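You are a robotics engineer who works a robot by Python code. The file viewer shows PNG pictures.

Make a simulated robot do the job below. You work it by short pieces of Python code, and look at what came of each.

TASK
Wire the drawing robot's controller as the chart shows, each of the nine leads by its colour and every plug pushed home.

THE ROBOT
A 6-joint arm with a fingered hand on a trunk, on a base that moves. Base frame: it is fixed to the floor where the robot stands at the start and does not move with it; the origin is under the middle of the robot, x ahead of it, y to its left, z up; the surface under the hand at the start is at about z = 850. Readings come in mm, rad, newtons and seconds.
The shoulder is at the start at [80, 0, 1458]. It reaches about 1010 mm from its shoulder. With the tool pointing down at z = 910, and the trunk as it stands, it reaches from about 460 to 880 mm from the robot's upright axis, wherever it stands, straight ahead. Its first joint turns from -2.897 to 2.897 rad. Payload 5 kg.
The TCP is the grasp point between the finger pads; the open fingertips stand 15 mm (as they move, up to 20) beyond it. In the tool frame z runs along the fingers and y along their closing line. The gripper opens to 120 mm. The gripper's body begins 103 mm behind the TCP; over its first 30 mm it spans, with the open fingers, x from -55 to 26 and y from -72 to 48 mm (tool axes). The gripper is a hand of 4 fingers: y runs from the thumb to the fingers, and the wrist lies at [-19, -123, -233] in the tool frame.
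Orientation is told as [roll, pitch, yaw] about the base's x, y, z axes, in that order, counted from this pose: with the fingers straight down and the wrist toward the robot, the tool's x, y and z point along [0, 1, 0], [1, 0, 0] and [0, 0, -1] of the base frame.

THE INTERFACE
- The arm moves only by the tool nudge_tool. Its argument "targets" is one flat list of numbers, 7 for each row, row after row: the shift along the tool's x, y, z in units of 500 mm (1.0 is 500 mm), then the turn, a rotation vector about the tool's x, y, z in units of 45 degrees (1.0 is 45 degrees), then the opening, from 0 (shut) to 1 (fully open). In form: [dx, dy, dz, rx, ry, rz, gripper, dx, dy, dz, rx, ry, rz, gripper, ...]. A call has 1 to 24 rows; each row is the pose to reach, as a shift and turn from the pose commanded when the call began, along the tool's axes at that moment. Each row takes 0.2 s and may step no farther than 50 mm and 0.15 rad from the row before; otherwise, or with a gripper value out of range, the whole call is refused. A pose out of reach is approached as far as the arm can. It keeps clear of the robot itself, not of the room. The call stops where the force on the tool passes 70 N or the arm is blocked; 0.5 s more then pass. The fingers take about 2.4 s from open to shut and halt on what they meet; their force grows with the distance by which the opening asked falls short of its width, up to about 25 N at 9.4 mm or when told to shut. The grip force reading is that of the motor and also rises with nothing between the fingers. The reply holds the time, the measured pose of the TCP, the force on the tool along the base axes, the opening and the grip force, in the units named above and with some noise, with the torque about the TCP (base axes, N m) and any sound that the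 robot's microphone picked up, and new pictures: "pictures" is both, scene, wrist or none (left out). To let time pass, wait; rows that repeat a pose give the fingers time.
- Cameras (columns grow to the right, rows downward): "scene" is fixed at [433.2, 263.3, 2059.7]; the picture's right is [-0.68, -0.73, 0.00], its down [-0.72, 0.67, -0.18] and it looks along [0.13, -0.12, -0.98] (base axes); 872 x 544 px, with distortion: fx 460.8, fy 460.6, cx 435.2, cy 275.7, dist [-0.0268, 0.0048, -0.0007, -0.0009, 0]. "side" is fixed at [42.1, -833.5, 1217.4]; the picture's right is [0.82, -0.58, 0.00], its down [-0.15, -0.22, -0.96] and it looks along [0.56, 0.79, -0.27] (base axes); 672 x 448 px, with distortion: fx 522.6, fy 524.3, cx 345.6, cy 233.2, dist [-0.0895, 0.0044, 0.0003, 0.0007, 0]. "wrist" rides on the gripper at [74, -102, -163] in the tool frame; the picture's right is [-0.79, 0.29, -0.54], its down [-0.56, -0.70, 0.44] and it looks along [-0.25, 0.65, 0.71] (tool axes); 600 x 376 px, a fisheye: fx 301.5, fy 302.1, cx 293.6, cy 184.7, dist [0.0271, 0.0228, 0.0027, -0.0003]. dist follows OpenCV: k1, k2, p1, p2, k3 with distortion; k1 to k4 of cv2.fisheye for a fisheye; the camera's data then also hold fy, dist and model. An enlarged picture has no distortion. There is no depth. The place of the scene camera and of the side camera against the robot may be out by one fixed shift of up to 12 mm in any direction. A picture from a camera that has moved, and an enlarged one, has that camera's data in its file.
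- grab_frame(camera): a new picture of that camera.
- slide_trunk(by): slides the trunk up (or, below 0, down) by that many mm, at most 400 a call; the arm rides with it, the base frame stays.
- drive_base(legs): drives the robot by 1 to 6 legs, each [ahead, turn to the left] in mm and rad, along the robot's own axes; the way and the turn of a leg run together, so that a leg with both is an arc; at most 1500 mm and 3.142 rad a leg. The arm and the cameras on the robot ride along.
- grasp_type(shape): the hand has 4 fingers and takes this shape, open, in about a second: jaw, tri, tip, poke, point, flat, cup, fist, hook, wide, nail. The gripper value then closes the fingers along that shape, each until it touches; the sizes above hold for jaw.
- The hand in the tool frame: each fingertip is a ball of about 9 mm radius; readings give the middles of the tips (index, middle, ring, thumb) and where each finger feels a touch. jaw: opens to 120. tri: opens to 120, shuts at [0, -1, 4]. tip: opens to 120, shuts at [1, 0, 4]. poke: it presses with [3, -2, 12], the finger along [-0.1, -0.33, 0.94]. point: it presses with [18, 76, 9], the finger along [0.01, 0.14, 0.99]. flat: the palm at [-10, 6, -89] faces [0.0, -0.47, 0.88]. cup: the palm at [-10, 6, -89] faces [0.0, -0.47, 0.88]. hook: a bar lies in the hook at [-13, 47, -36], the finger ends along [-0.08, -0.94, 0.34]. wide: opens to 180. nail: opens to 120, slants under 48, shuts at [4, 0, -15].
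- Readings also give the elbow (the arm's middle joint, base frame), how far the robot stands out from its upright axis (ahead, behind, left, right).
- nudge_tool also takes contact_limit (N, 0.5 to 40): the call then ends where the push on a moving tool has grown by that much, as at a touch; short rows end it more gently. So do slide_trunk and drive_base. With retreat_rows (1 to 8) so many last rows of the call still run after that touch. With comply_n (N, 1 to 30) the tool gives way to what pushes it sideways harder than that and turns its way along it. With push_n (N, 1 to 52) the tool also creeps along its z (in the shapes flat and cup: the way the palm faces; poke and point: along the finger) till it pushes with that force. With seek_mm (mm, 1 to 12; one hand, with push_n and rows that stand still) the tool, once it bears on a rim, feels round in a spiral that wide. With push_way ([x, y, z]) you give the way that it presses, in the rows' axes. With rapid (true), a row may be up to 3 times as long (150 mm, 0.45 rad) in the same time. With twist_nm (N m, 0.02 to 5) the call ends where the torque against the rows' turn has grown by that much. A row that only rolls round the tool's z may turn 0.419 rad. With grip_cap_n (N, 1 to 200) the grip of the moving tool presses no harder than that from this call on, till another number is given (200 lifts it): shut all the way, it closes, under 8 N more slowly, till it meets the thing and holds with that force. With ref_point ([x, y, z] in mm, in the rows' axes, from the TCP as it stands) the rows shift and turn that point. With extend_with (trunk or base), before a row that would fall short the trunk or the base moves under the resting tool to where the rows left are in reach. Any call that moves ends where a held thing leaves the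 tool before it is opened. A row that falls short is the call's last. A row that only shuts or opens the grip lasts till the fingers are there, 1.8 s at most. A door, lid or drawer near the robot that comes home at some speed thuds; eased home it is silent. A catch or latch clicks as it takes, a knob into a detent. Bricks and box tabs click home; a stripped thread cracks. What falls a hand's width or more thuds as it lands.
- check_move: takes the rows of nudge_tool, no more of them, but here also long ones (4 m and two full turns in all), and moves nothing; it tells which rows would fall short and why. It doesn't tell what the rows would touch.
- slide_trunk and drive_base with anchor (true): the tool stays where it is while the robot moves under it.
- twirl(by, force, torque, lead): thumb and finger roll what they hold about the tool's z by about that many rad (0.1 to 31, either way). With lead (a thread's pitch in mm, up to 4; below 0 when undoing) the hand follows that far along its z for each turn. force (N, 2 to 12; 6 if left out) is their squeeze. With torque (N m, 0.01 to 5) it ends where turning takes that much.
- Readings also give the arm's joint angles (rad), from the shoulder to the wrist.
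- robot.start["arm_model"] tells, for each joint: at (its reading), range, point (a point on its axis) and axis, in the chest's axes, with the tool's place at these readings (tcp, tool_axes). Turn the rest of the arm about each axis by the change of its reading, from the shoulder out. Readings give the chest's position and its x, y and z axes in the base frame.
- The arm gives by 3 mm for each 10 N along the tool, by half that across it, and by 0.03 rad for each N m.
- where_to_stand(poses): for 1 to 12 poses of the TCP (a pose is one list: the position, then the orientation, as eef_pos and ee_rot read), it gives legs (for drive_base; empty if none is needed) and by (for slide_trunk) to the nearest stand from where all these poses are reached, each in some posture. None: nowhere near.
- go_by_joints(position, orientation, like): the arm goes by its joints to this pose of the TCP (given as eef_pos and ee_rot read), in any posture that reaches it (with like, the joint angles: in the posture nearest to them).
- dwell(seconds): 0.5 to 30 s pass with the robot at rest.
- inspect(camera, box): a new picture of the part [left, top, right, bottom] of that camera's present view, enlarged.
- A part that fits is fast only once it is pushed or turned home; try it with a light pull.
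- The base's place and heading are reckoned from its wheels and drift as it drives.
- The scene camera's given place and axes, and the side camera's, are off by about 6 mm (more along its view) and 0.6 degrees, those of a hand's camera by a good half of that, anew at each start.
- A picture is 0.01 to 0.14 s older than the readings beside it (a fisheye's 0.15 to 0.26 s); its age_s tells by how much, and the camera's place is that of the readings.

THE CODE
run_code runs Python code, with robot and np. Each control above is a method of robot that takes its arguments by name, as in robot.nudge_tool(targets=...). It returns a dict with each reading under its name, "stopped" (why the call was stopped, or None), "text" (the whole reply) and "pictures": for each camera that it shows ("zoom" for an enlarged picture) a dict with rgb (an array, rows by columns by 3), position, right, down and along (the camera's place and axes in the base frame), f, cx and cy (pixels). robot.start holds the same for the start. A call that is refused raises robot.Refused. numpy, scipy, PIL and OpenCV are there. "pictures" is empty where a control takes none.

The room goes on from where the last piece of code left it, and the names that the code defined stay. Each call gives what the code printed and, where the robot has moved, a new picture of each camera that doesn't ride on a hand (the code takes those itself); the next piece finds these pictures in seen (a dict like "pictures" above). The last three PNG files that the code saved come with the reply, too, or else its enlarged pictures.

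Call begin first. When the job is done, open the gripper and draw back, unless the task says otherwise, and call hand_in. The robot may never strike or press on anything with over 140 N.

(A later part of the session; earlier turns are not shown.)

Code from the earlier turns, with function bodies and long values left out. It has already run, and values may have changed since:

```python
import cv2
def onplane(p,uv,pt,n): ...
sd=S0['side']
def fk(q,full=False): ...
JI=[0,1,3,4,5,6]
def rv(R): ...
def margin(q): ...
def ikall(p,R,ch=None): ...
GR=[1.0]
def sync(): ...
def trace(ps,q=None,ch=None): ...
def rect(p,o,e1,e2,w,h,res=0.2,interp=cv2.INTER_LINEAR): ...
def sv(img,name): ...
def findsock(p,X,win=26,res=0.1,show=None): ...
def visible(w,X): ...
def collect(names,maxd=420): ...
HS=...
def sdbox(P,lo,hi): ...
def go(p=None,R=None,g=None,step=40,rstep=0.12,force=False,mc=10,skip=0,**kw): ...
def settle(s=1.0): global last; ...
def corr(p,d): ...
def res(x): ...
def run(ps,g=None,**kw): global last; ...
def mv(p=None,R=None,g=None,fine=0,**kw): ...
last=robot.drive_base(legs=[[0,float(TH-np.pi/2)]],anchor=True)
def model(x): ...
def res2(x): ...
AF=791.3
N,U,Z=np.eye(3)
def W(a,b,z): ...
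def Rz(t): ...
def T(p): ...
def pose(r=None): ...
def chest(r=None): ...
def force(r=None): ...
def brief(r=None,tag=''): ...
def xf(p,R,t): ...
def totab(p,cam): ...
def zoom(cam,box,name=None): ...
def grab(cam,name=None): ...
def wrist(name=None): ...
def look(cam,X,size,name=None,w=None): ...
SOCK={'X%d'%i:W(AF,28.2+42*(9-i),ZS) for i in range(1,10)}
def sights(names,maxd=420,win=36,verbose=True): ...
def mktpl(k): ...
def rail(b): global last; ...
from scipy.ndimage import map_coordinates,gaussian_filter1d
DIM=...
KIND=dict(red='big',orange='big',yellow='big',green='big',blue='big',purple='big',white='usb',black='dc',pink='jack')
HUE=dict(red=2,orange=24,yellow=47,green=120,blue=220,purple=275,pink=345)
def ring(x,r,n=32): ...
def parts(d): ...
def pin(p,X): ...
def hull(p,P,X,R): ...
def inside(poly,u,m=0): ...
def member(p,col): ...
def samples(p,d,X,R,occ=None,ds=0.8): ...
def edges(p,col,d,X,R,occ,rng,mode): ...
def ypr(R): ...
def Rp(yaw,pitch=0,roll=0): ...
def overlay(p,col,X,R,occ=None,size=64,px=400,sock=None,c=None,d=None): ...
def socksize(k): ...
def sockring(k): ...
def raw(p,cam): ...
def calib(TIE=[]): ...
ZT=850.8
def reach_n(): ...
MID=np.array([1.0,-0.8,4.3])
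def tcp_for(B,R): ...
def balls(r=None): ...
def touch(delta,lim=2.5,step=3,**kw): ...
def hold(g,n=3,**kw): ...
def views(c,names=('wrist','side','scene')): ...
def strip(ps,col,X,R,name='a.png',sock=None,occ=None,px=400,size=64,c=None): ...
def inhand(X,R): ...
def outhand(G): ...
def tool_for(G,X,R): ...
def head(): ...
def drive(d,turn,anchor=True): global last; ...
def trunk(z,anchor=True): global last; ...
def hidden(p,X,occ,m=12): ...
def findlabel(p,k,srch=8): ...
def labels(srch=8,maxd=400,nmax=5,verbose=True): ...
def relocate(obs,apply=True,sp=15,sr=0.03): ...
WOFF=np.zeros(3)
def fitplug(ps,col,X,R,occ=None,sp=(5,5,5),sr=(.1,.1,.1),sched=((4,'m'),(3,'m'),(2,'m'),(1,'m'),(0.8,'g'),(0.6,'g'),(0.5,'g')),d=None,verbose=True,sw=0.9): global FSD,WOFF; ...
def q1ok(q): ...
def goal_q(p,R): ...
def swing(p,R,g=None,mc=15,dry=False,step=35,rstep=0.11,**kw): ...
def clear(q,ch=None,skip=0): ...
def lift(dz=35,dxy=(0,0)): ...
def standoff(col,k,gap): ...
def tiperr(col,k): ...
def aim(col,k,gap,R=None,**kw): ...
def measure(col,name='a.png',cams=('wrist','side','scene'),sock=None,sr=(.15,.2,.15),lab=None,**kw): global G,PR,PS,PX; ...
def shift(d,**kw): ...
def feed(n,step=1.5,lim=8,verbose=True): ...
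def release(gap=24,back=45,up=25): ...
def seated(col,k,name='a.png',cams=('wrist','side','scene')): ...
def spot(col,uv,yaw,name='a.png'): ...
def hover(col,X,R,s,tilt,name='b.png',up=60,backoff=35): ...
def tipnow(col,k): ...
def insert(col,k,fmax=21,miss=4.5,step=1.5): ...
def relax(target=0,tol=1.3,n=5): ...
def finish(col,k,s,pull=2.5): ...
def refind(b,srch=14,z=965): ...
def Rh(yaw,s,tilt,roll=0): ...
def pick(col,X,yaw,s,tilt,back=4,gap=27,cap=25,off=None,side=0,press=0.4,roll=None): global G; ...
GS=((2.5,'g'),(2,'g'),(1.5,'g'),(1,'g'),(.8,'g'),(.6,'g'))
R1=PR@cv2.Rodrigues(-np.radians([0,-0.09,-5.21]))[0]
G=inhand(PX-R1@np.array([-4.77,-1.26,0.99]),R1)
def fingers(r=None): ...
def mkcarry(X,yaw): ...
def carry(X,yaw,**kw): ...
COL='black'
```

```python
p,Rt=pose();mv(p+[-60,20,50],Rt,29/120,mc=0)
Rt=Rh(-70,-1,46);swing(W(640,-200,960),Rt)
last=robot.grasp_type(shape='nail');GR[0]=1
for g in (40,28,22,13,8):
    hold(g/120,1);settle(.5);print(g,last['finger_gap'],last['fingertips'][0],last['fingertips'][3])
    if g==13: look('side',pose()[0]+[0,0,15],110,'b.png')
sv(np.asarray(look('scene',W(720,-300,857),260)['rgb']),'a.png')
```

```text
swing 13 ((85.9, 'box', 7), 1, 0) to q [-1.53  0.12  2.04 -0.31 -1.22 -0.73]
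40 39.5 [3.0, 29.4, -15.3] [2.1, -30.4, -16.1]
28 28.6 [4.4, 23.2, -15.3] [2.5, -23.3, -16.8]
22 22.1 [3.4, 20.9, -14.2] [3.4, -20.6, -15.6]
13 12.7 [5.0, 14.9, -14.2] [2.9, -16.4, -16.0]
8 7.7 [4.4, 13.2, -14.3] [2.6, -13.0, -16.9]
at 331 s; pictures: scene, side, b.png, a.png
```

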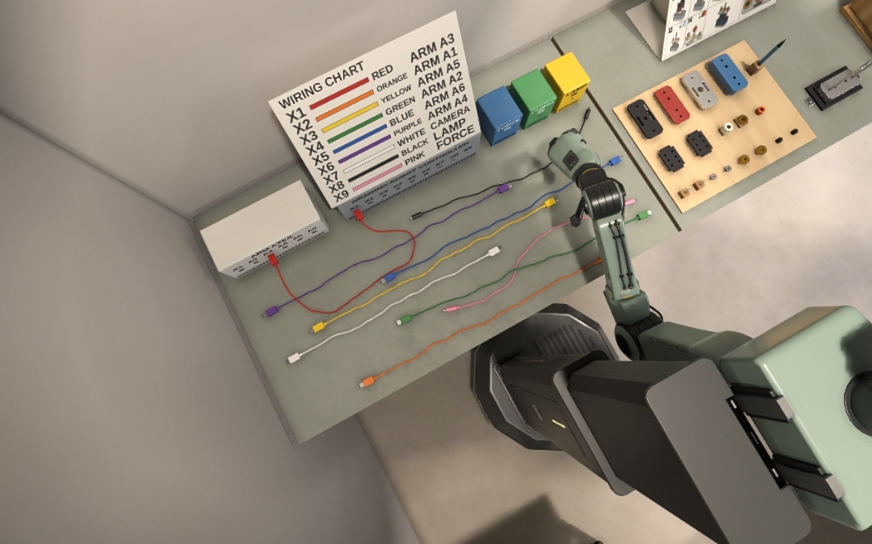

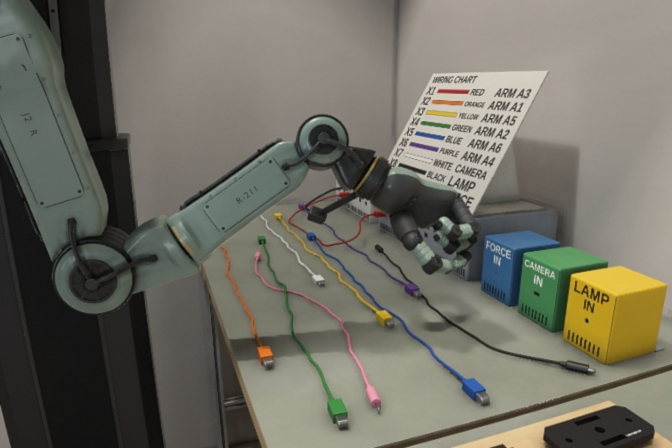

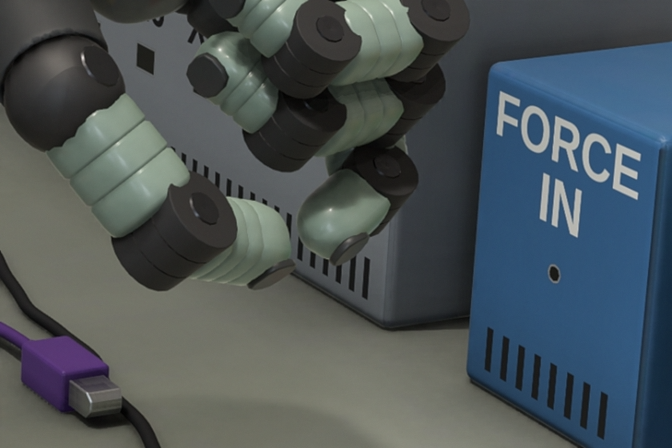

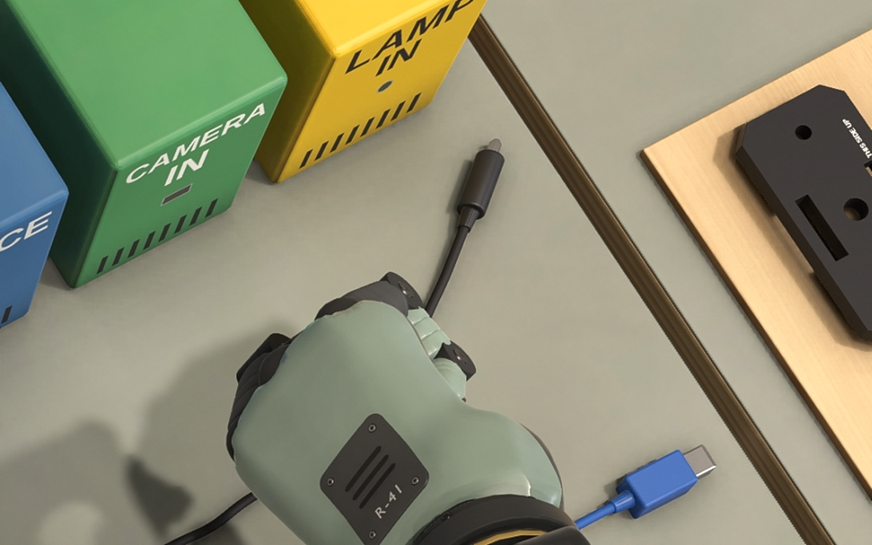

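```python
HS_tip=HS.copy();HS_nail=HS.copy();HS_nail[:4]=[[3,-18,-16,11.5],[4,18,-15,11.5],[2,-43,-25,15],[6,38,-26,13]]
def shape(s):
    global last,MID,HS,SHAPE
    if last['shape']!=s: last=robot.grasp_type(shape=s);GR[0]=1.0
    SHAPE=s;MID=np.array([1.0,-0.8,4.3]) if s=='tip' else np.array([3.8,-0.7,-15.2]);HS=HS_tip if s=='tip' else HS_nail
_fing_tip=fingers
def fingers(r=None):
    S=_fing_tip(r)
    if SHAPE=='nail':
        p,R=pose(r);ft=np.array((r or last)['fingertips']);i=0
        for tip,kn,rk in((ft[0]+[0,1,0],ft[0]+[2,25,-10],12),(ft[3]-[0,1,0],ft[3]+[0,-29,-9],14)):
            for s in (0,.33,.66,1): S[i]=np.r_[R@(tip+(kn-tip)*s)+p,10.2+(rk-10.2)*s*s];i+=1
    return S
shape('nail')
mv(W(620,-150,980),None,24/120)
X,R=spot('black',(585,114),-45)
X,R=hover('black',X,R,1,28,up=70,backoff=45)
```

```text
fit black [ 746.4  -340.54  857.3 ] ypr [-50.76  -0.08  -0.  ] n [102] mad 0.05 sd [0.11 0.15 0.05] [0.1 0.5 0.3] woff [0. 0. 0.]
swing 30 ((27.9, 'box', 2), 1, 0) to q [-1.5   0.81  0.81 -0.78 -1.81  2.46]
 t=339 p [ 721.01 -308.55  913.6 ] F [ 0.09 -0.37 -0.04] gap 27.3 gf 0.0 q [-1.5   0.81  0.81 -0.78 -1.81  2.46] 
fit black [ 745.27 -341.33  856.76] ypr [-49.94   0.15  -0.  ] n [0, 117, 0] mad 0.21 sd [1.17 1.04 0.83] [0.1 1.7 3.1] woff [0. 0. 0.]
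at 339 s; pictures: scene, side, a.png, b.png
```

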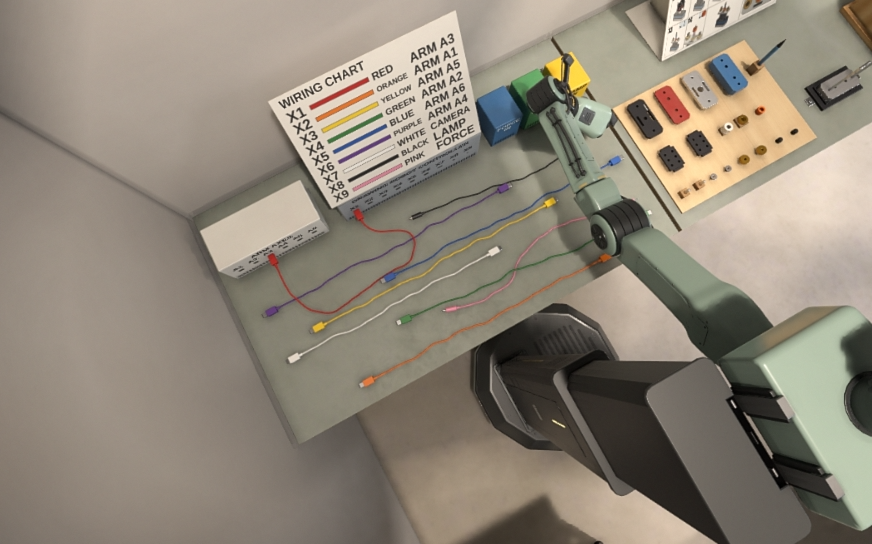

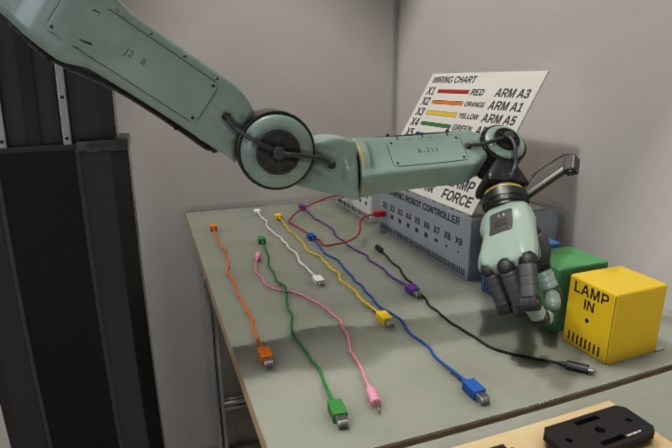

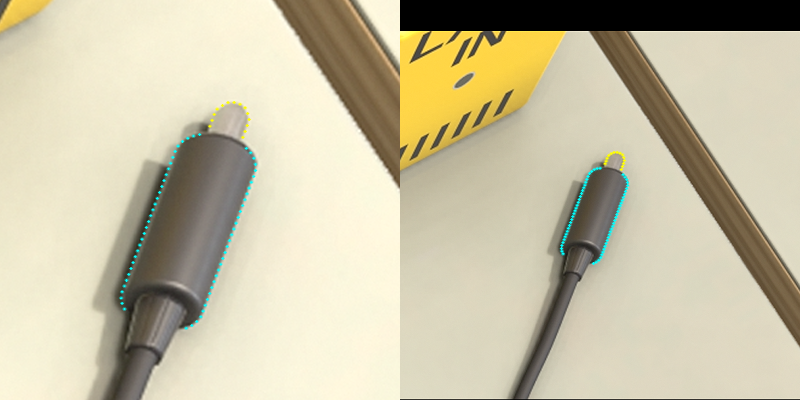

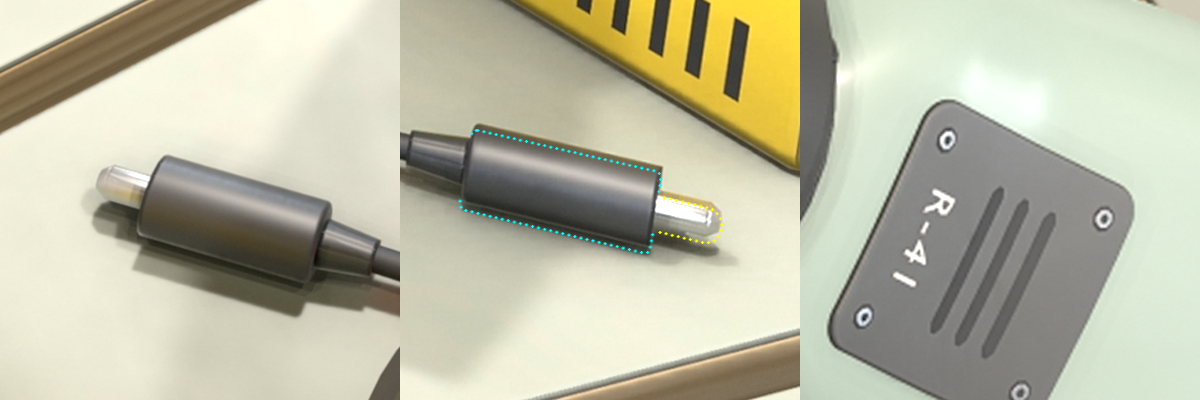

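```python
_samples=samples
def samples(p,d,X,R,occ=None,ds=0.8):
    if occ is not None and p.get('cam')=='wrist':
        c=occ[:,:3]-p['position'];occ=occ[(np.linalg.norm(c,axis=1)>occ[:,3]+15)&(c@p['along']>20)]
    return _samples(p,d,X,R,occ,ds)
X=W(746.4,-340.54,857.3);R=Rp(-50.76)
ps=views(X,('wrist',));fitplug(ps,'black',X,R,fingers(),sp=(.1,.1,.1),sr=(.01,.01,.01),sw=1.5,sched=GS);strip(ps,'black',X,R,'b.png')
pick('black',X,-50.76,1,28,back=4,gap=23,cap=10,press=1.2)
measure('black',sched=GS)
```

```text
fit black [ 746.4  -340.54  857.3 ] ypr [-50.77  -0.27  -0.  ] n [104] mad 0.04 sd [0.1 0.1 0.1] [0.1 0.5 0.3] woff [-0.34  0.55 -0.27]
Traceback (most recent call last):
  File "code55", line 9, in <module>
    pick('black',X,-50.76,1,28,back=4,gap=23,cap=10,press=1.2)
    ~~~~^^^^^^^^^^^^^^^^^^^^^^^^^^^^^^^^^^^^^^^^^^^^^^^^^^^^^^
  File "code49", line 7, in pick
    mv(tcp_for(B+[0,0,30],Rt),Rt,gap/120,mc=0,step=25)
    ~~^^^^^^^^^^^^^^^^^^^^^^^^^^^^^^^^^^^^^^^^^^^^^^^^
  File "code19", line 22, in mv
    sync();go(p,R,g,**kw)
           ~~^^^^^^^^^^^^
  File "code13", line 20, in go
    raise RuntimeError('path not reachable: '+str([(t[0][JI].round(2),round(t[1],1)) for t in tr if t[1]>3 or t[2]>0.7][:2]))
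RuntimeError: path not reachable: [(array([-1.46,  1.2 ,  0.03, -0.76, -1.4 ,  2.79]), np.float64(7.9))]
at 339 s; pictures: b.png
```

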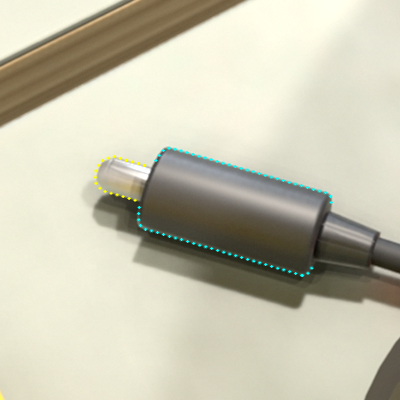

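```python
def scan(poses,zs=(1450,1380,1320,1280,1240,1200)):
    cp,cR=chest()
    for z in zs:
        ch=(np.r_[cp[:2],z],cR);o=[]
        for p,Rt in poses:
            S=[q for q in ikall(p,Rt,ch) if q[5]<0];o.append(str(S[0][JI])+str(clear(S[0],ch,4)) if S else 'none')
        print(z,*o)
Rt=Rh(-53.8,1,28);R2=Rh(-3,1,28)
scan([(tcp_for(W(744,-337,863),Rt),Rt),(tcp_for(W(744,-337,900),Rt),Rt),(tcp_for(SOCK['LAMP']+[-18,0,5],R2),R2)],(1340,1300,1260))
```

```text
1340 none [-1.46  0.97  0.55 -0.77 -1.7   2.51](11.4, 'box', 0) [-1.41  0.56  1.33 -0.6  -1.37  1.57](17.5, 'box', 1)
1300 [-1.46  0.96  0.56 -0.77 -1.71  2.5 ](-6.6, 'box', 9) [-1.46  0.94  0.71 -0.78 -1.81  2.41](11.4, 'box', 0) [-1.41  0.59  1.41 -0.59 -1.45  1.52](17.5, 'box', 1)
1260 [-1.46  0.94  0.72 -0.79 -1.81  2.41](-6.7, 'box', 9) [-1.46  0.95  0.82 -0.81 -1.88  2.33](11.4, 'box', 0) [-1.41  0.62  1.47 -0.58 -1.53  1.47](17.5, 'box', 1)
at 339 s; pictures: none, as the robot has not moved
```

```python
sdt=totab(sd,'side')
for n,u in dict(lampTL=(571,274),lampTR=(632,290),camTL=(523,253),forceTL=(484,236),armTL=(336,169),ctlTR=(470,217),chartBR=(471,214)).items(): print(n,onplane(sdt,u,W(AF,0,0),N))
def clear(q,ch=None,skip=0):
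    cp,cR=ch or chest();p,R,pts,_=fk(q,True)
    P=np.vstack([HS[skip:,:3]@R.T+p]+[pts[4]+(pts[5]-pts[4])*s for s in (0,.3,.6)]+[pts[3],(pts[3]+pts[1])/2]);rad=np.r_[HS[skip:,3],50,50,50,72,60]
    P=P@cR.T+cp;D={}
    D['table']=sdbox(P,[328,-380,ZT-40],[1100,790,ZT]);D['table2']=sdbox(P,[328,-1500,ZT-40],[1100,-420,ZT+45])
    D['small']=sdbox(P,[AF,-352,800],[900,-45,953]);D['ctl']=sdbox(P,[AF,-10,800],[1010,400,975]);D['arm']=sdbox(P,[AF,450,800],[930,732,965])
    e=np.array([148,256.])/np.hypot(148,256);s=(P[:,0]-786)*e[0]+(P[:,2]-975)*e[1];nn=(P[:,0]-786)*e[1]-(P[:,2]-975)*e[0]
    D['chart']=sdbox(np.c_[nn,P[:,1],s],[0,-12,-3],[100,408,320]);D['wall']=np.minimum(1015-P[:,0],765-P[:,1])
    k=min(D,key=lambda k:(D[k]-rad).min());return round(float((D[k]-rad).min()),1),k,int((D[k]-rad).argmin())+skip
trunk(1290)
print(clear(goal_q(tcp_for(W(744,-337,863),Rt),Rt),skip=4))
```

```text
lampTL [ 791.3  -263.93  955.87]
lampTR [ 791.3  -367.72  970.19]
camTL [ 791.3  -158.21  955.16]
forceTL [791.3  -51.78 954.48]
armTL [791.3  726.09 959.29]
ctlTR [791.3   -4.96 978.14]
chartBR [791.3   -7.51 984.41]
trunk 1293.6 tcp [ 721.18 -308.4   914.  ] 
(3.8, 'table', 8)
at 341 s; pictures: scene, side
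```

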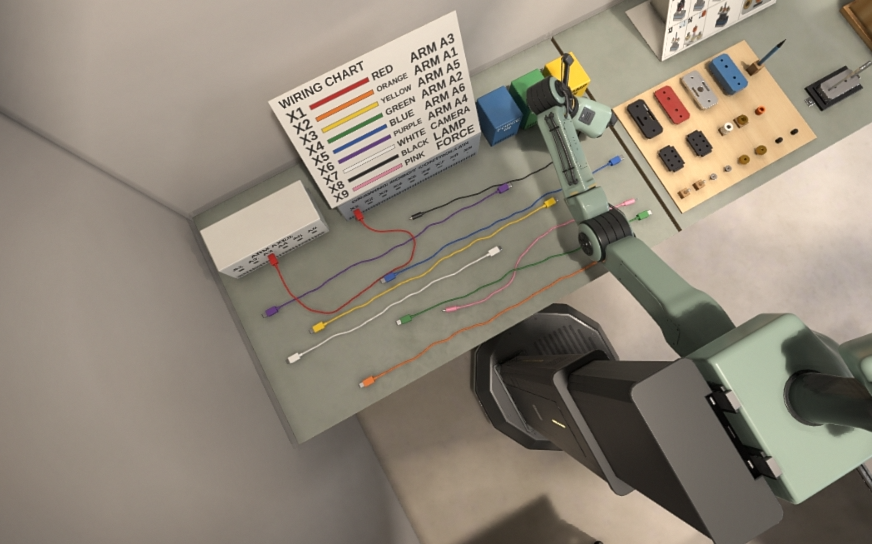

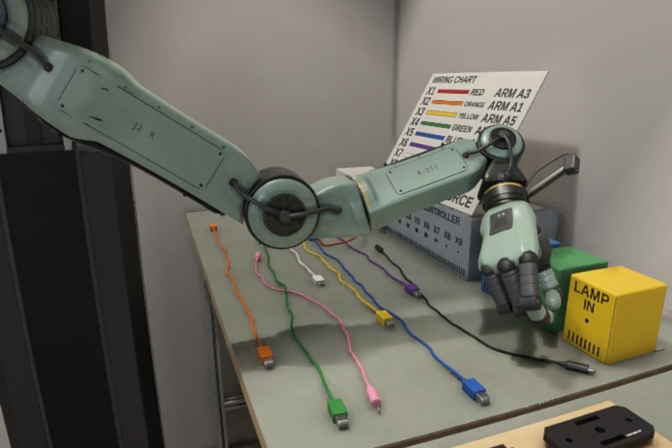

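```python
Rt=Rh(-47,1,28);B=W(746.4,-340.54,863)-Rp(-50.76)[:,0]*5-Rp(-50.76)[:,1]*2
print(((HS[:5,:3]@Rt.T+tcp_for(B,Rt))[:,0]+HS[:5,3]))
pick('black',X,-45,1,28,back=5,gap=23,cap=10,press=1.2,side=-2)
G=inhand(X-Rp(-47)[:,1]*2,Rp(-48));measure('black',sched=GS)
```

```text
[765.1  739.7  783.4  724.25 771.85]
balls [ 723.53 -352.64  872.1 ] [ 754.39 -322.2   873.97] want [ 741.11 -337.87  863.03]
  >> stopped in row 7: the force on the tool changed by as much as was asked; the commanded pose now lies on the row's line, as far along as the tool got
down [ 723.41 -351.43  859.6 ] [ 754.24 -320.81  862.41] [-0.03  0.1   0.5 ] None
pressed [ 722.99 -351.03  859.5 ] [ 753.3  -322.23  861.03] [ 0.44 -0.31  2.34] [[-1.4, 14.7, -6.4], None, None, [-2.3, -19.3, -6.9]]
 t=351 p [ 740.51 -340.09  844.6 ] F [-0.02  0.31  1.75] gap 6.1 gf 4.5 q [-1.45  0.84  0.81 -0.79 -1.74  2.34] 
[ 731.17 -345.28  860.41] [ 749.04 -324.92  860.54] [[4.7, 4.3, -13.1], None, None, [0.9, -9.6, -14.2]]
fit black [ 745.64 -340.9   857.16] ypr [-44.2   -2.77   0.09] n [82, 76, 0] mad 0.17 sd [0.67 0.58 0.48] [0.1 0.5 0.4] woff [-0.03  0.34  0.1 ]
  moved in hand [-0.28  1.19 -0.14] [0.   2.78 3.79]
at 351 s; pictures: scene, side, a.png
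```

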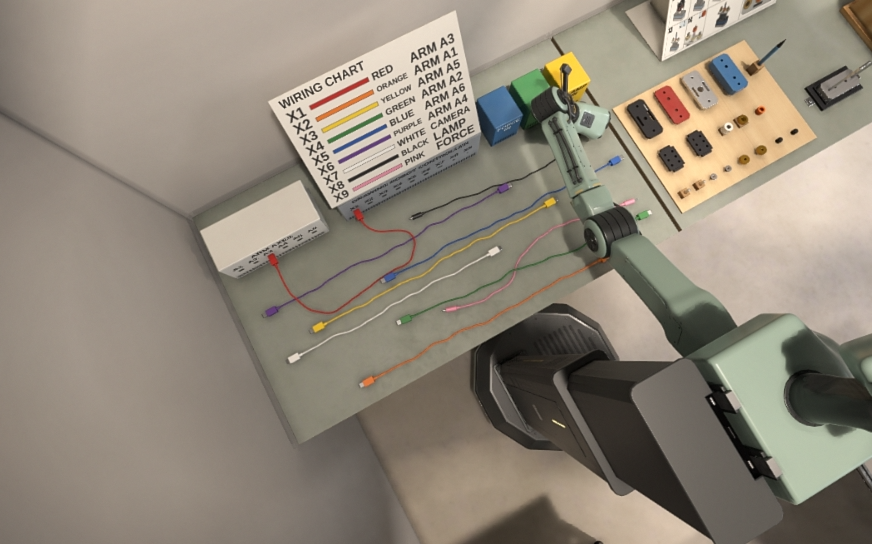

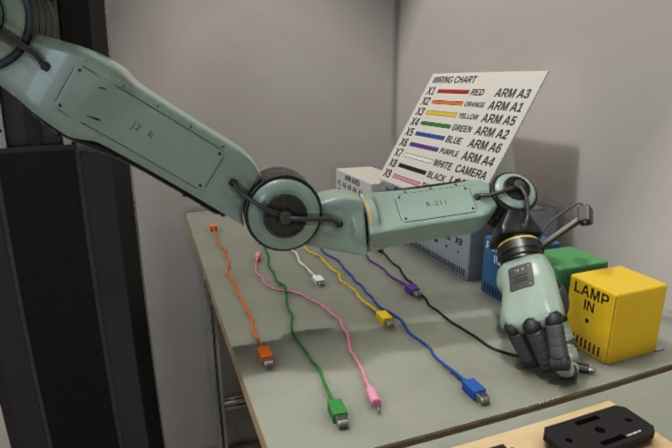

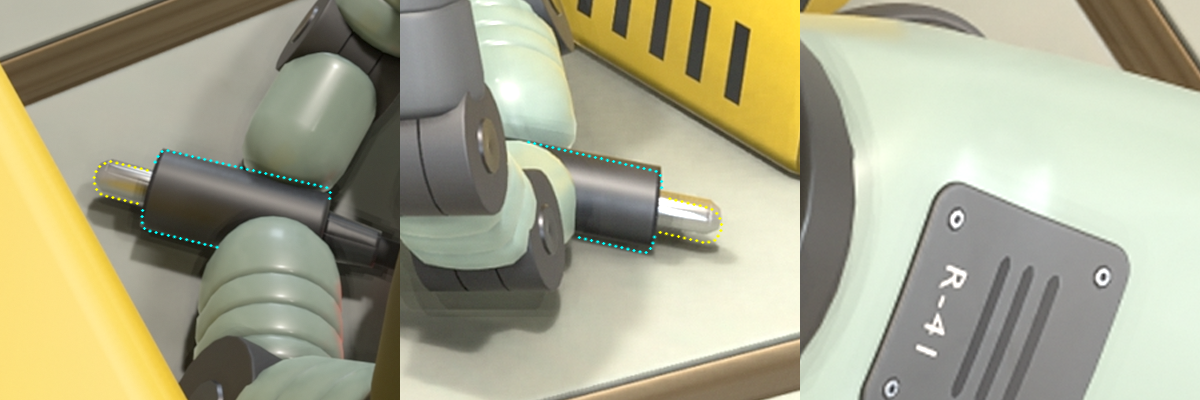

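```python
lift(40,(-6,0));measure('black',sched=GS,name=None);print(last.get('touch'))
carry(W(738,-315,901),-22,step=8,rstep=.04);settle(1);measure('black',sched=GS,name='b.png');print(last.get('touch'))
aim('black','LAMP',12,rstep=.04);settle(1);measure('black',sock='LAMP',lab=False,sched=GS[1:]);brief();print(last.get('touch'))
```

```text
t=354 p [ 735.73 -340.07  883.8 ] F [-0.24  0.29  0.11] gap 5.5 gf 4.7 q [-1.45  0.83  0.95 -0.81 -1.82  2.24] 
fit black [ 741.85 -341.87  896.09] ypr [-45.94   0.9    0.06] n [84, 80, 0] mad 0.07 sd [0.68 0.59 0.42] [0.1 0.4 0.4] woff [-0.84  0.24 -0.8 ]
  moved in hand [ 1.42 -0.02 -0.2 ] [-0.   -3.68 -1.73]
[[3.8, 4.4, -12.0], None, None, [2.3, -7.8, -14.2]]
 t=356 p [ 732.91 -314.08  889.5 ] F [ 0.04 -0.51 -0.4 ] gap 5.4 gf 4.8 q [-1.46  0.62  1.38 -0.76 -1.7   1.8 ] 
fit black [ 738.5  -313.07  901.79] ypr [-23.03  -1.03  -0.09] n [83, 23, 0] mad 0.08 sd [0.68 0.71 0.72] [0.1 1.7 1.1] woff [-0.83 -0.01 -1.28]
  moved in hand [-0.77 -0.31  0.57] [-0.    1.24 -1.09]
[[3.9, 3.4, -13.0], None, None, [2.3, -8.5, -13.9]]
fit black [ 755.81 -304.88  899.37] ypr [-2.69 -0.81  0.27] n [84, 0, 56] mad 0.10 sd [0.45 0.69 1.17] [0.1 1.6 1. ] woff [-1.54  0.64 -1.  ]
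  moved in hand [ 1.11 -1.51 -1.61] [-0.    0.75 -2.58]
  TIP-SOCKET [-12.02  -2.15  -1.86] ypr [-2.69 -0.81  0.27]
 t=361 p [ 750.04 -306.24  888.1 ] F [-0.03  0.04 -0.07] gap 6.0 gf 4.4 q [-1.39  0.52  1.54 -0.55 -1.48  1.44] 
[[3.8, 3.5, -12.2], None, None, [2.2, -9.2, -14.9]]
at 361 s; pictures: scene, side, b.png, a.png
```

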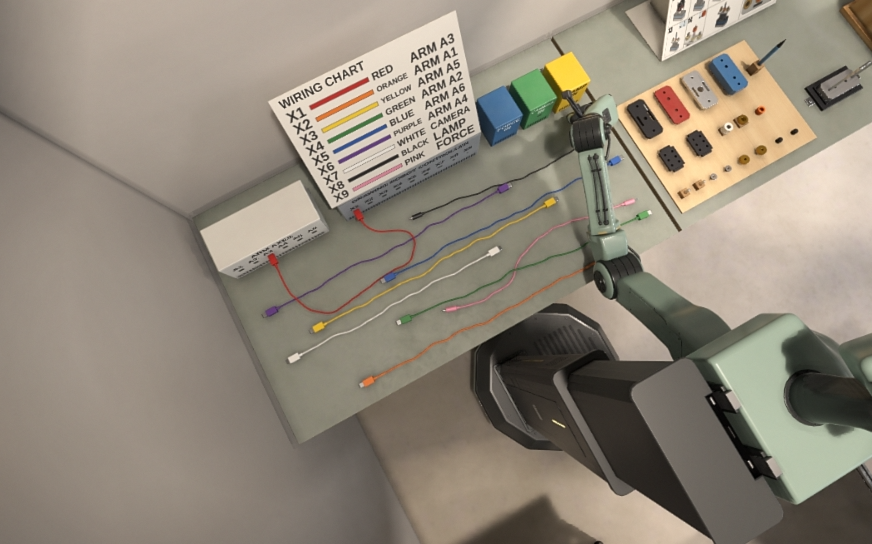

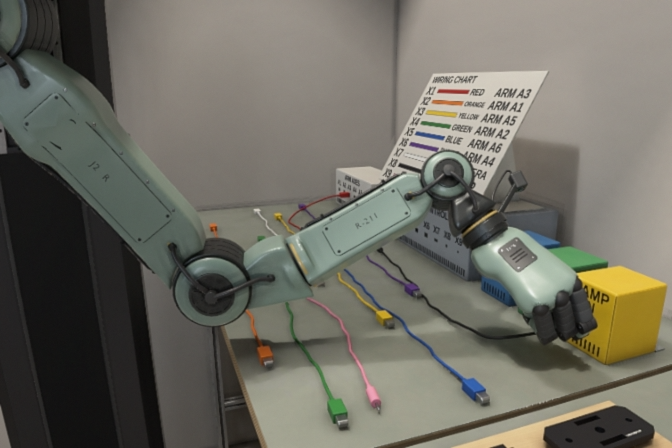

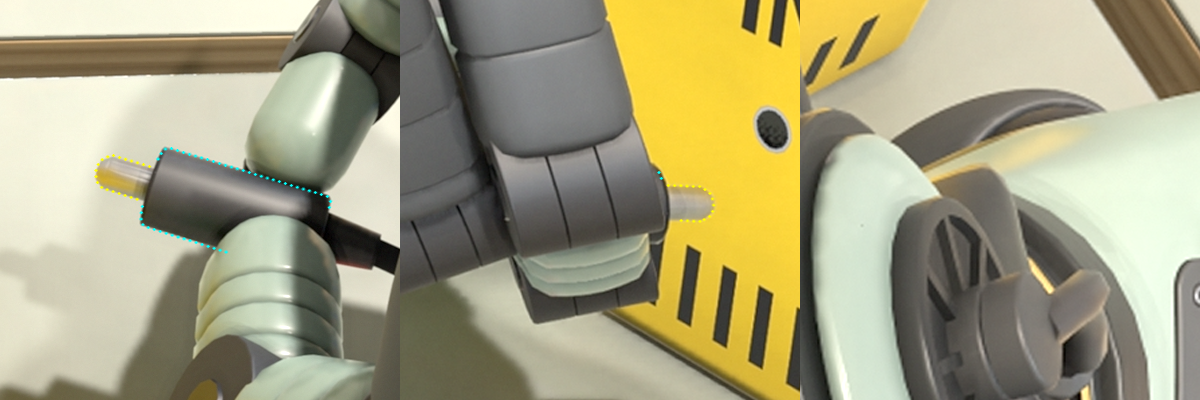

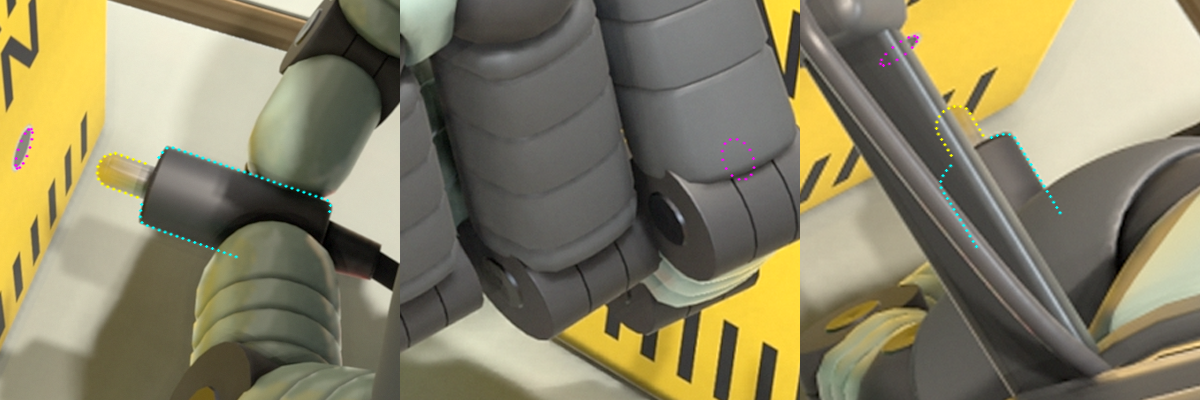

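```python
def fitplug(ps,col,X,R,occ=None,sp=(5,5,5),sr=(.1,.1,.1),sched=None,d=None,verbose=True,sw=0.9,extra=None):
    global WOFF,FSD
    sched=sched or (((4,'m'),(3,'m'),(2,'m'),(1,'m'),(0.8,'g'),(0.6,'g'),(0.5,'g')) if col in HUE else GS)
    M=np.eye(3)*sw if np.isscalar(sw) else sw
    d=d or DIM[KIND[col]];X0=np.array(X,float);R0_=R.copy();x=np.zeros(9);sig=np.r_[sp,sr,1,1,1]
    if d.get('round'): sig[3]=1e-3
    isw=[p.get('cam')=='wrist' for p in ps]
    def P(x,w=False): return X0+x[:3]+(M@x[6:9] if w else 0),R0_@cv2.Rodrigues(x[3:6].copy())[0]
    for rng,mode in sched:
        E=[edges(p,col,d,*P(x,w),occ,rng,mode) for p,w in zip(ps,isw)]
        def rs(x):
            o=[]
            for p,e,w in zip(ps,E,isw):
                X,R=P(x,w);o.append(((pin(p,e[:,:3]@R.T+X)-e[:,3:5])*e[:,5:7]).sum(1)*e[:,7])
            if extra: o.append([extra(*P(x,True))])
            return np.concatenate(o)
        s0=np.concatenate([np.full(len(e),0.3 if w else 0.5) for e,w in zip(E,isw)]+([[0.7]] if extra else []))
        for it in range(4):
            r=rs(x);J=np.array([(rs(x+np.eye(9)[i]*1e-4)-r)/1e-4 for i in range(9)]).T
            c=max(0.18,rng*0.35);w_=1/(1+(r/c)**2)/s0**2
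            if extra: w_[-1]=1/s0[-1]**2
            A=J.T@(J*w_[:,None])+np.diag(1/sig**2);x=x-np.linalg.solve(A,J.T@(w_*r)+x/sig**2)
    X,R=P(x);r=rs(x);FSD=np.sqrt(np.diag(np.linalg.inv(A)));WOFF=M@x[6:9]
    for p,w in zip(ps,isw):
        if w: p['position']=p['position']-WOFF
    if verbose: print('fit',col,X,'ypr',ypr(R),'n',[len(e) for e in E],'mad %.2f'%np.median(np.abs(r)),'sd',FSD[:3],np.degrees(FSD[3:6]).round(1),'woff',WOFF,'pinch %.1f'%r[-1] if extra else '')
    return X,R
def ringfit(p,k):
    "shift of the socket's outline in the picture, as a vector across the ray"
    member(p,'red');S=SOCK[k];v=S-p['position'];D=np.linalg.norm(v);v/=D;e1=np.cross(v,Z);e1/=np.linalg.norm(e1);e2=np.cross(v,e1)
    sz=socksize(k)
    def outl(m):
        if len(sz)==1: return ring(0,sz[0]/2+m,40)
        t=np.linspace(-.5,.5,10);return np.array([[0,a*sz[0],b*(sz[1]+2*m)] for a in t for b in(-.5,.5)]+[[0,a*(sz[0]+2*m),b*sz[1]] for b in t for a in(-.5,.5)])
    g=p['fl'].mean(2);o1,o2=outl(-0.5),outl(0.5);gs=np.arange(-3,3.01,.1);A,B=np.meshgrid(gs,gs);off=A[...,None]*e1+B[...,None]*e2
    val=lambda o:(lambda u:map_coordinates(g,[u[...,1],u[...,0]],order=1,mode='nearest').mean(-1))(pin(p,S+off[:,:,None]+o))
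    c=val(o2)-val(o1);j=np.unravel_index(c.argmax(),c.shape);return off[j],np.array([e1,e2,v]).T,c.max()
def measure(col,name='a.png',cams=('wrist','side','scene'),sock=None,sr=(.15,.2,.15),tie=False,lab=None,**kw):
    global G,PX,PR,PS
    X1,R1=outhand(G);PS=views(X1+R1[:,0]*(12 if tie else 5),cams);occ=fingers();sw=1.0;b1,b2=balls();mid=(b1+b2)/2
    if tie:
        off,B,c=ringfit(PS[0],sock);print('  socket seen off by',off,'contrast %.2f'%c)
        PS[0]['position']=PS[0]['position']-off;mid=mid-off;sw=B*[.15,.15,1.]
    ex=lambda X,R:(X-mid)@(lambda y:y/np.linalg.norm(y))(np.cross(R[:,0],np.cross(b1-b2,R[:,0])))
    PX,PR=fitplug(PS,col,X1,R1,occ,sr=sr,sw=sw,extra=ex if DIM[KIND[col]].get('round') else None,**kw)
    G2=inhand(PX,PR);print('  moved in hand',R1.T@(PX-X1),np.degrees(rv(R1.T@PR)),' pinch at',PR.T@(mid-PX));G=G2
    if name: strip(PS,col,PX,PR,name,sock,occ,c=PX+PR[:,0]*(12 if tie else 6))
    if sock: tiperr(col,sock)
    return PX,PR
measure('black',sock='LAMP',tie=True,sched=GS[1:],name='b.png')
aim('black','LAMP',4,rstep=.04);settle(.6);measure('black',sock='LAMP',tie=True,sched=GS[1:])
```

```text
socket seen off by [-1.28  0.73 -0.84] contrast 0.15
fit black [ 755.49 -304.45  900.05] ypr [-3.31 -1.42  0.26] n [84, 0, 56] mad 0.10 sd [0.32 0.57 0.96] [0.1 1.4 0.9] woff [-0.05  0.03 -0.02] pinch 0.4
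  moved in hand [-0.34  0.41  0.67] [-0.    0.61 -0.62]  pinch at [-8.97  0.26  5.1 ]
  TIP-SOCKET [-12.35  -1.98  -1.43] ypr [-3.31 -1.42  0.26]
  socket seen off by [-1.4   1.11 -1.13] contrast 0.13
fit black [ 763.31 -305.45  899.37] ypr [ 1.1   4.45 -0.13] n [86, 0, 41] mad 0.05 sd [0.35 0.6  1.02] [0.1 1.7 1. ] woff [ 0.    0.01 -0.02] pinch 0.2
  moved in hand [ 0.16 -0.7  -1.  ] [-0.   -4.43  1.08]  pinch at [-8.24  0.17  6.49]
  TIP-SOCKET [-4.56 -1.17  0.29] ypr [ 1.1   4.45 -0.13]
at 362 s; pictures: scene, side, b.png, a.png
```

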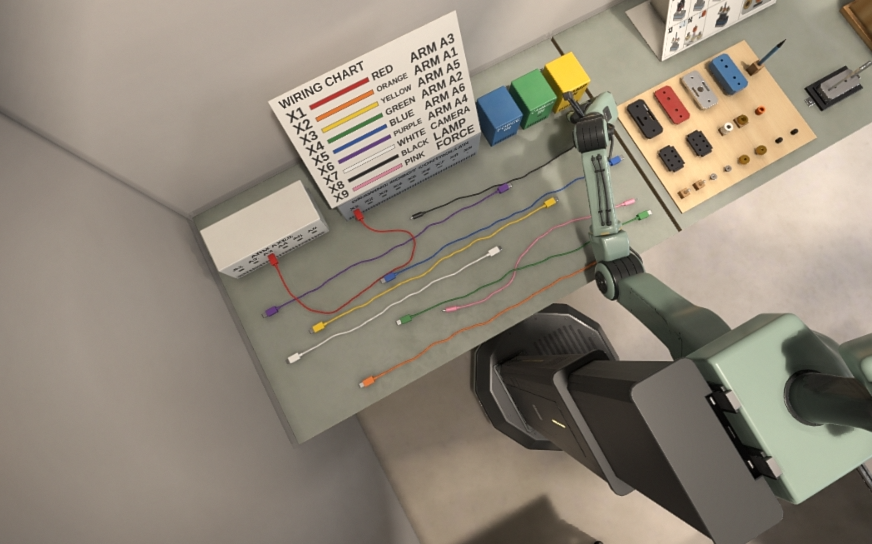

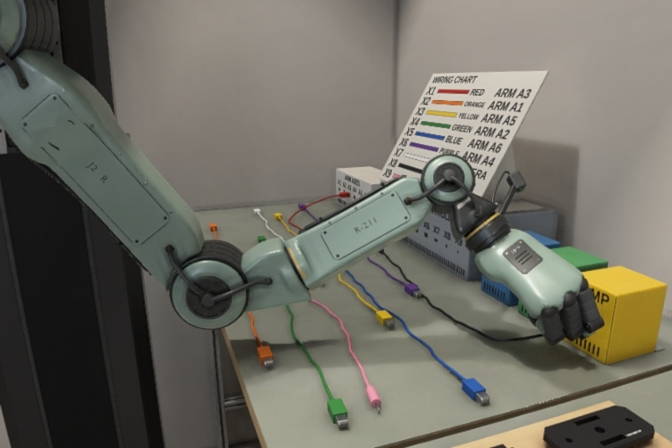

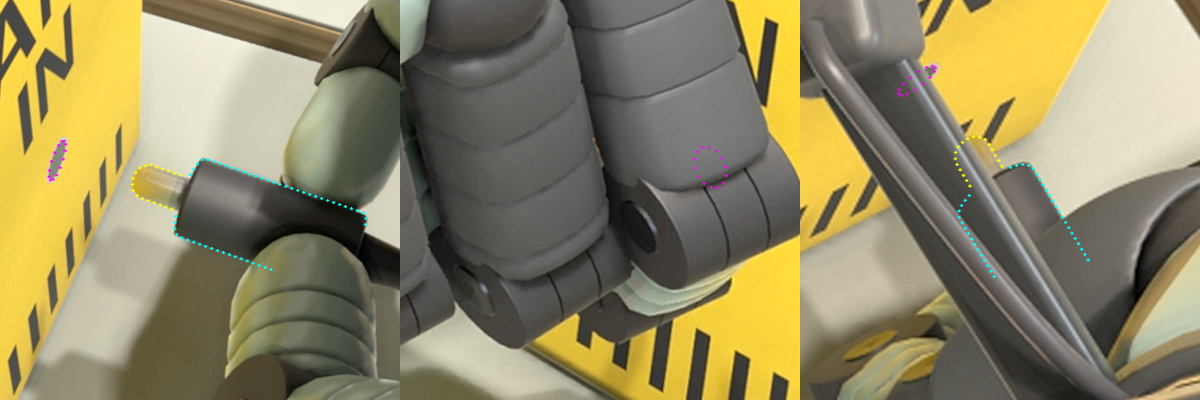

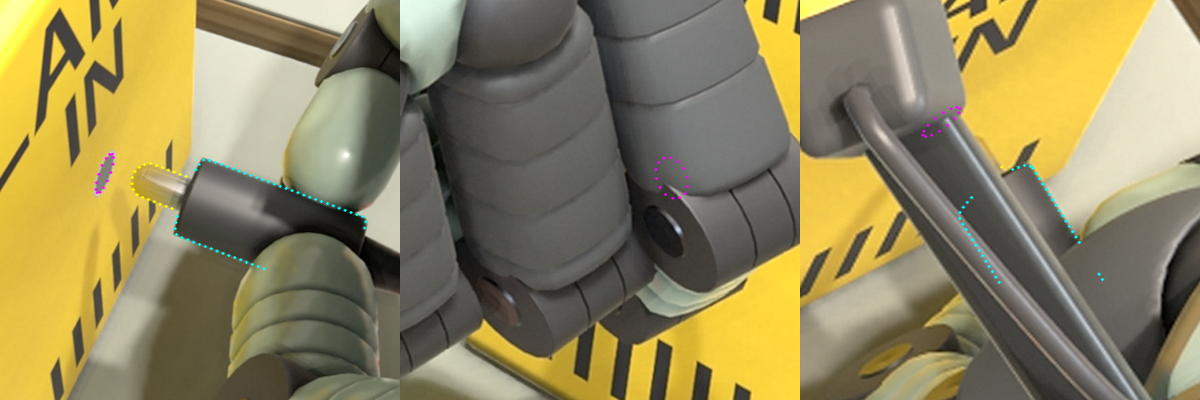

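```python
hold(0.0,3,grip_cap_n=20)
ok=insert('black','LAMP',miss=3.5,step=1.3);brief()
measure('black',sock='LAMP',sched=GS[1:],cams=('wrist','scene'))
```

```text
-3.0(0.1,0.4)F0,-0,0 -0.3(-1.5,-0.0)F0,0,-0 1.2(-0.1,-0.0)F0,0,-0 1.6(-0.2,0.4)F-2,0,-0 2.2(0.4,1.2)F-3,-0,-1 2.5(0.0,1.2)F-6,1,-1
NO SNAP [[4.8, 4.0, -9.3], None, None, [4.9, -9.2, -8.3]]
 t=368 p [ 765.17 -305.79  889.1 ] F [-6.34  0.77 -0.61] gap 2.3 gf 19.9 q [-1.38  0.53  1.52 -0.52 -1.41  1.41] 
fit black [ 769.04 -302.79  901.49] ypr [ 5.91 16.31 -1.04] n [62, 36] mad 0.19 sd [0.52 0.69 1.21] [0.1 3.5 2.1] woff [ 0.2   1.13 -0.45] pinch 0.2
  moved in hand [-1.17  1.54  1.41] [ -0.   -11.79   4.5 ]  pinch at [-7.37  0.9   4.57]
  TIP-SOCKET [0.17 3.36 7.19] ypr [ 5.91 16.31 -1.04]
at 368 s; pictures: scene, side, a.png
```

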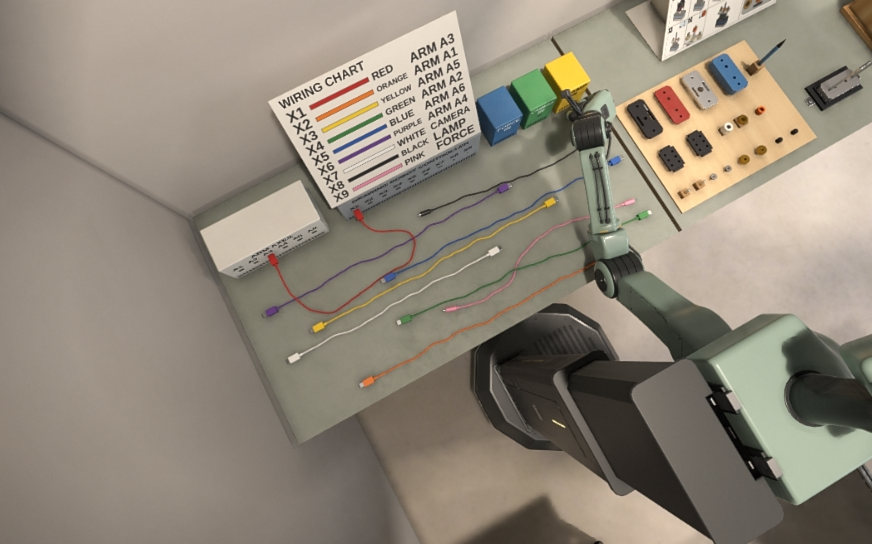

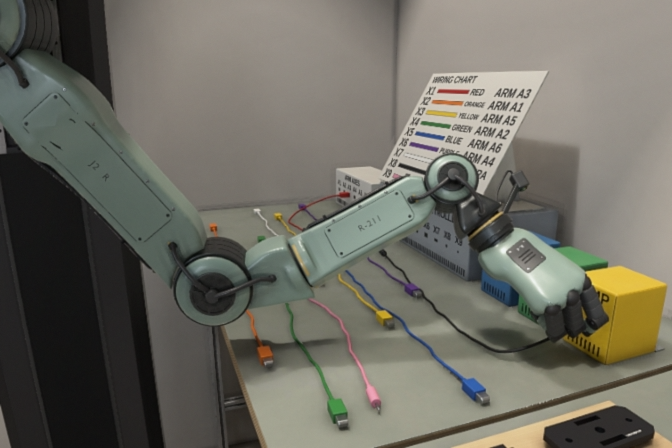

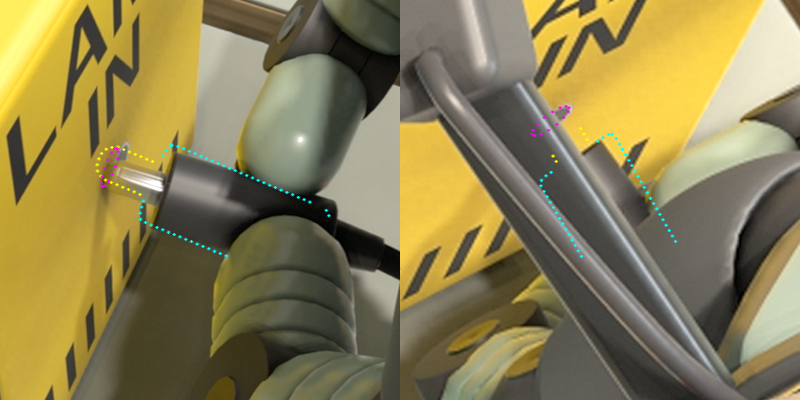

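```python
shift([-6,0,0]);sync();p,Rt=pose();mv(p+[-10,0,0],Rt,mc=0);settle(.6);brief();print(last['fingertips'],last.get('touch'))
X1,R1=outhand(G);G=inhand(X1+[-2,-1.5,-3],R1)
measure('black',sock='LAMP',tie=True,sched=((4,'m'),(3,'m'),(2,'g'),(1.5,'g'),(1,'g'),(.8,'g'),(.6,'g')),sr=(.1,.3,.2))
look('side',PX,170,'b.png')
```

```text
t=370 p [ 751.82 -306.27  889.9 ] F [-0.05 -0.05 -0.21] gap 3.4 gf 9.5 q [-1.38  0.5   1.57 -0.51 -1.44  1.4 ] 
[[4.7, 9.1, -14.0], [-11.1, -3.0, -69.6], [-32.6, -5.3, -78.2], [4.3, -14.8, -15.9]] [[4.3, 3.9, -10.4], None, None, [0.9, -8.7, -9.3]]
  socket seen off by [-0.94  0.2  -0.46] contrast 0.16
fit black [ 757.17 -304.24  901.04] ypr [-4.68  9.51  1.43] n [86, 0, 33] mad 0.08 sd [0.36 0.59 1.  ] [0.1 1.8 1.1] woff [-0.05 -0.05  0.01] pinch 0.4
  moved in hand [3.85 0.19 0.71] [ -0.     6.63 -10.27]  pinch at [-7.15 -0.    5.8 ]
  TIP-SOCKET [-11.03  -2.3    4.02] ypr [-4.68  9.51  1.43]
at 370 s; pictures: scene, side, a.png, b.png
```

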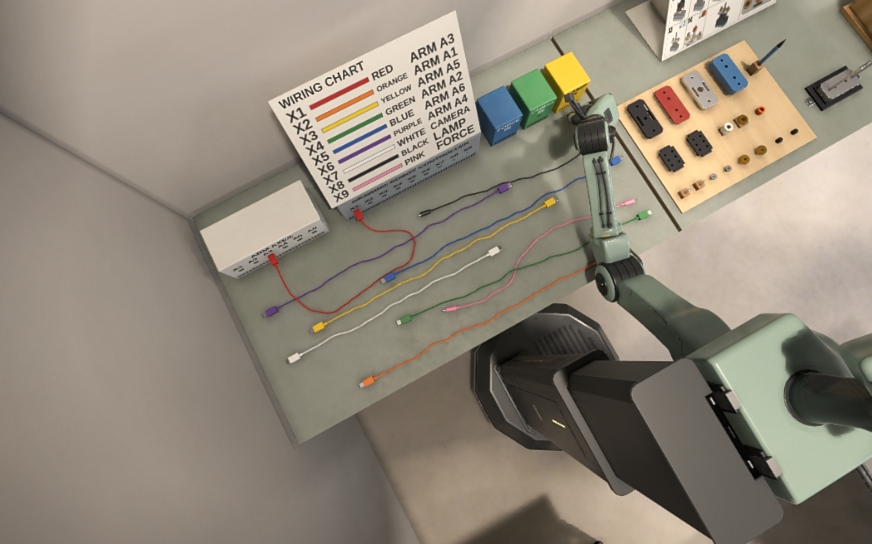

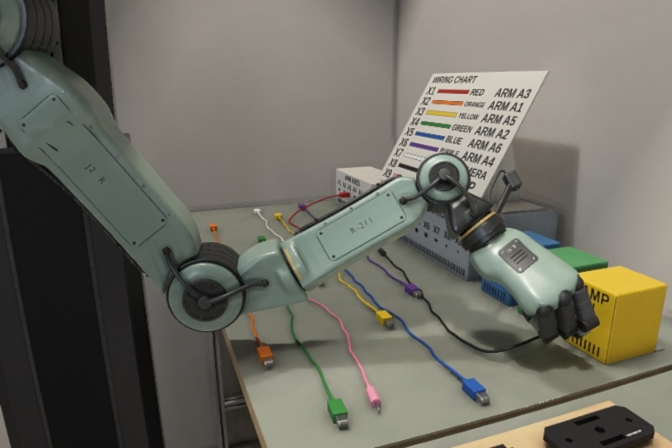

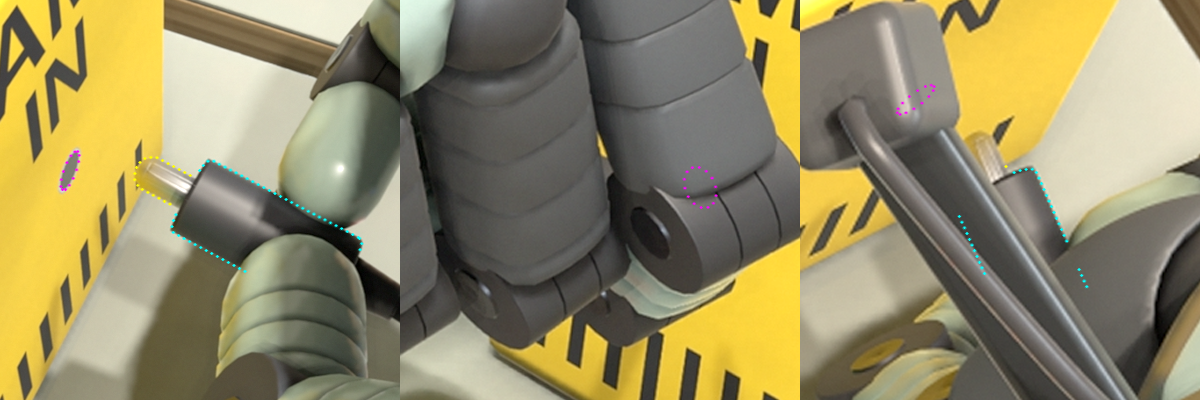

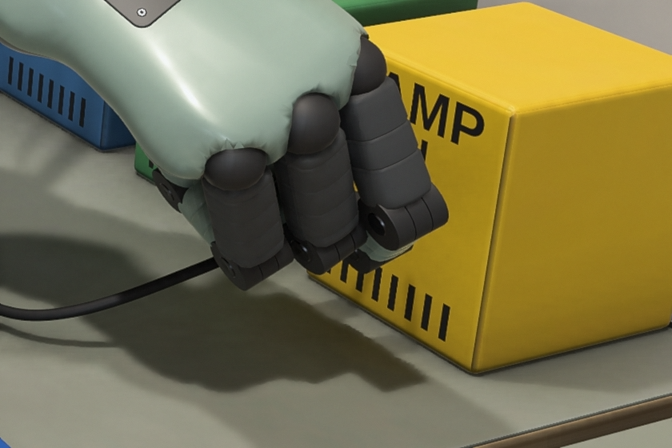

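```python
aim('black','LAMP',7,rstep=.04);settle(.8);measure('black',sock='LAMP',tie=True,sched=GS[1:]);print(last.get('touch'))
settle(2);measure('black',sock='LAMP',tie=True,sched=GS[2:],name=None)
```

```text
socket seen off by [-0.41 -0.33  0.1 ] contrast 0.09
fit black [ 759.99 -303.34  900.68] ypr [2.65 0.33 1.28] n [84, 0, 24] mad 0.05 sd [0.26 0.54 0.93] [0.1 1.7 1.1] woff [-0.01 -0.01 -0.08] pinch 0.2
  moved in hand [-1.24  0.93  0.72] [-0.   -0.03  2.89]  pinch at [-6.62 -0.02  4.44]
  TIP-SOCKET [-7.83  1.58 -0.08] ypr [2.65 0.33 1.28]
[[4.2, 3.2, -8.9], None, None, [1.5, -8.4, -10.2]]
  socket seen off by [-0.38 -0.42  0.16] contrast 0.09
fit black [ 759.96 -303.26  900.88] ypr [2.67 0.32 1.28] n [84, 0, 24] mad 0.05 sd [0.26 0.54 0.93] [0.1 1.7 1.1] woff [-0.   -0.03 -0.13] pinch 0.2
  moved in hand [-0.03  0.08  0.19] [-0.    0.    0.03]  pinch at [-6.61 -0.02  4.19]
  TIP-SOCKET [-7.87  1.67  0.11] ypr [2.67 0.32 1.28]
at 375 s; pictures: scene, side, a.png
```

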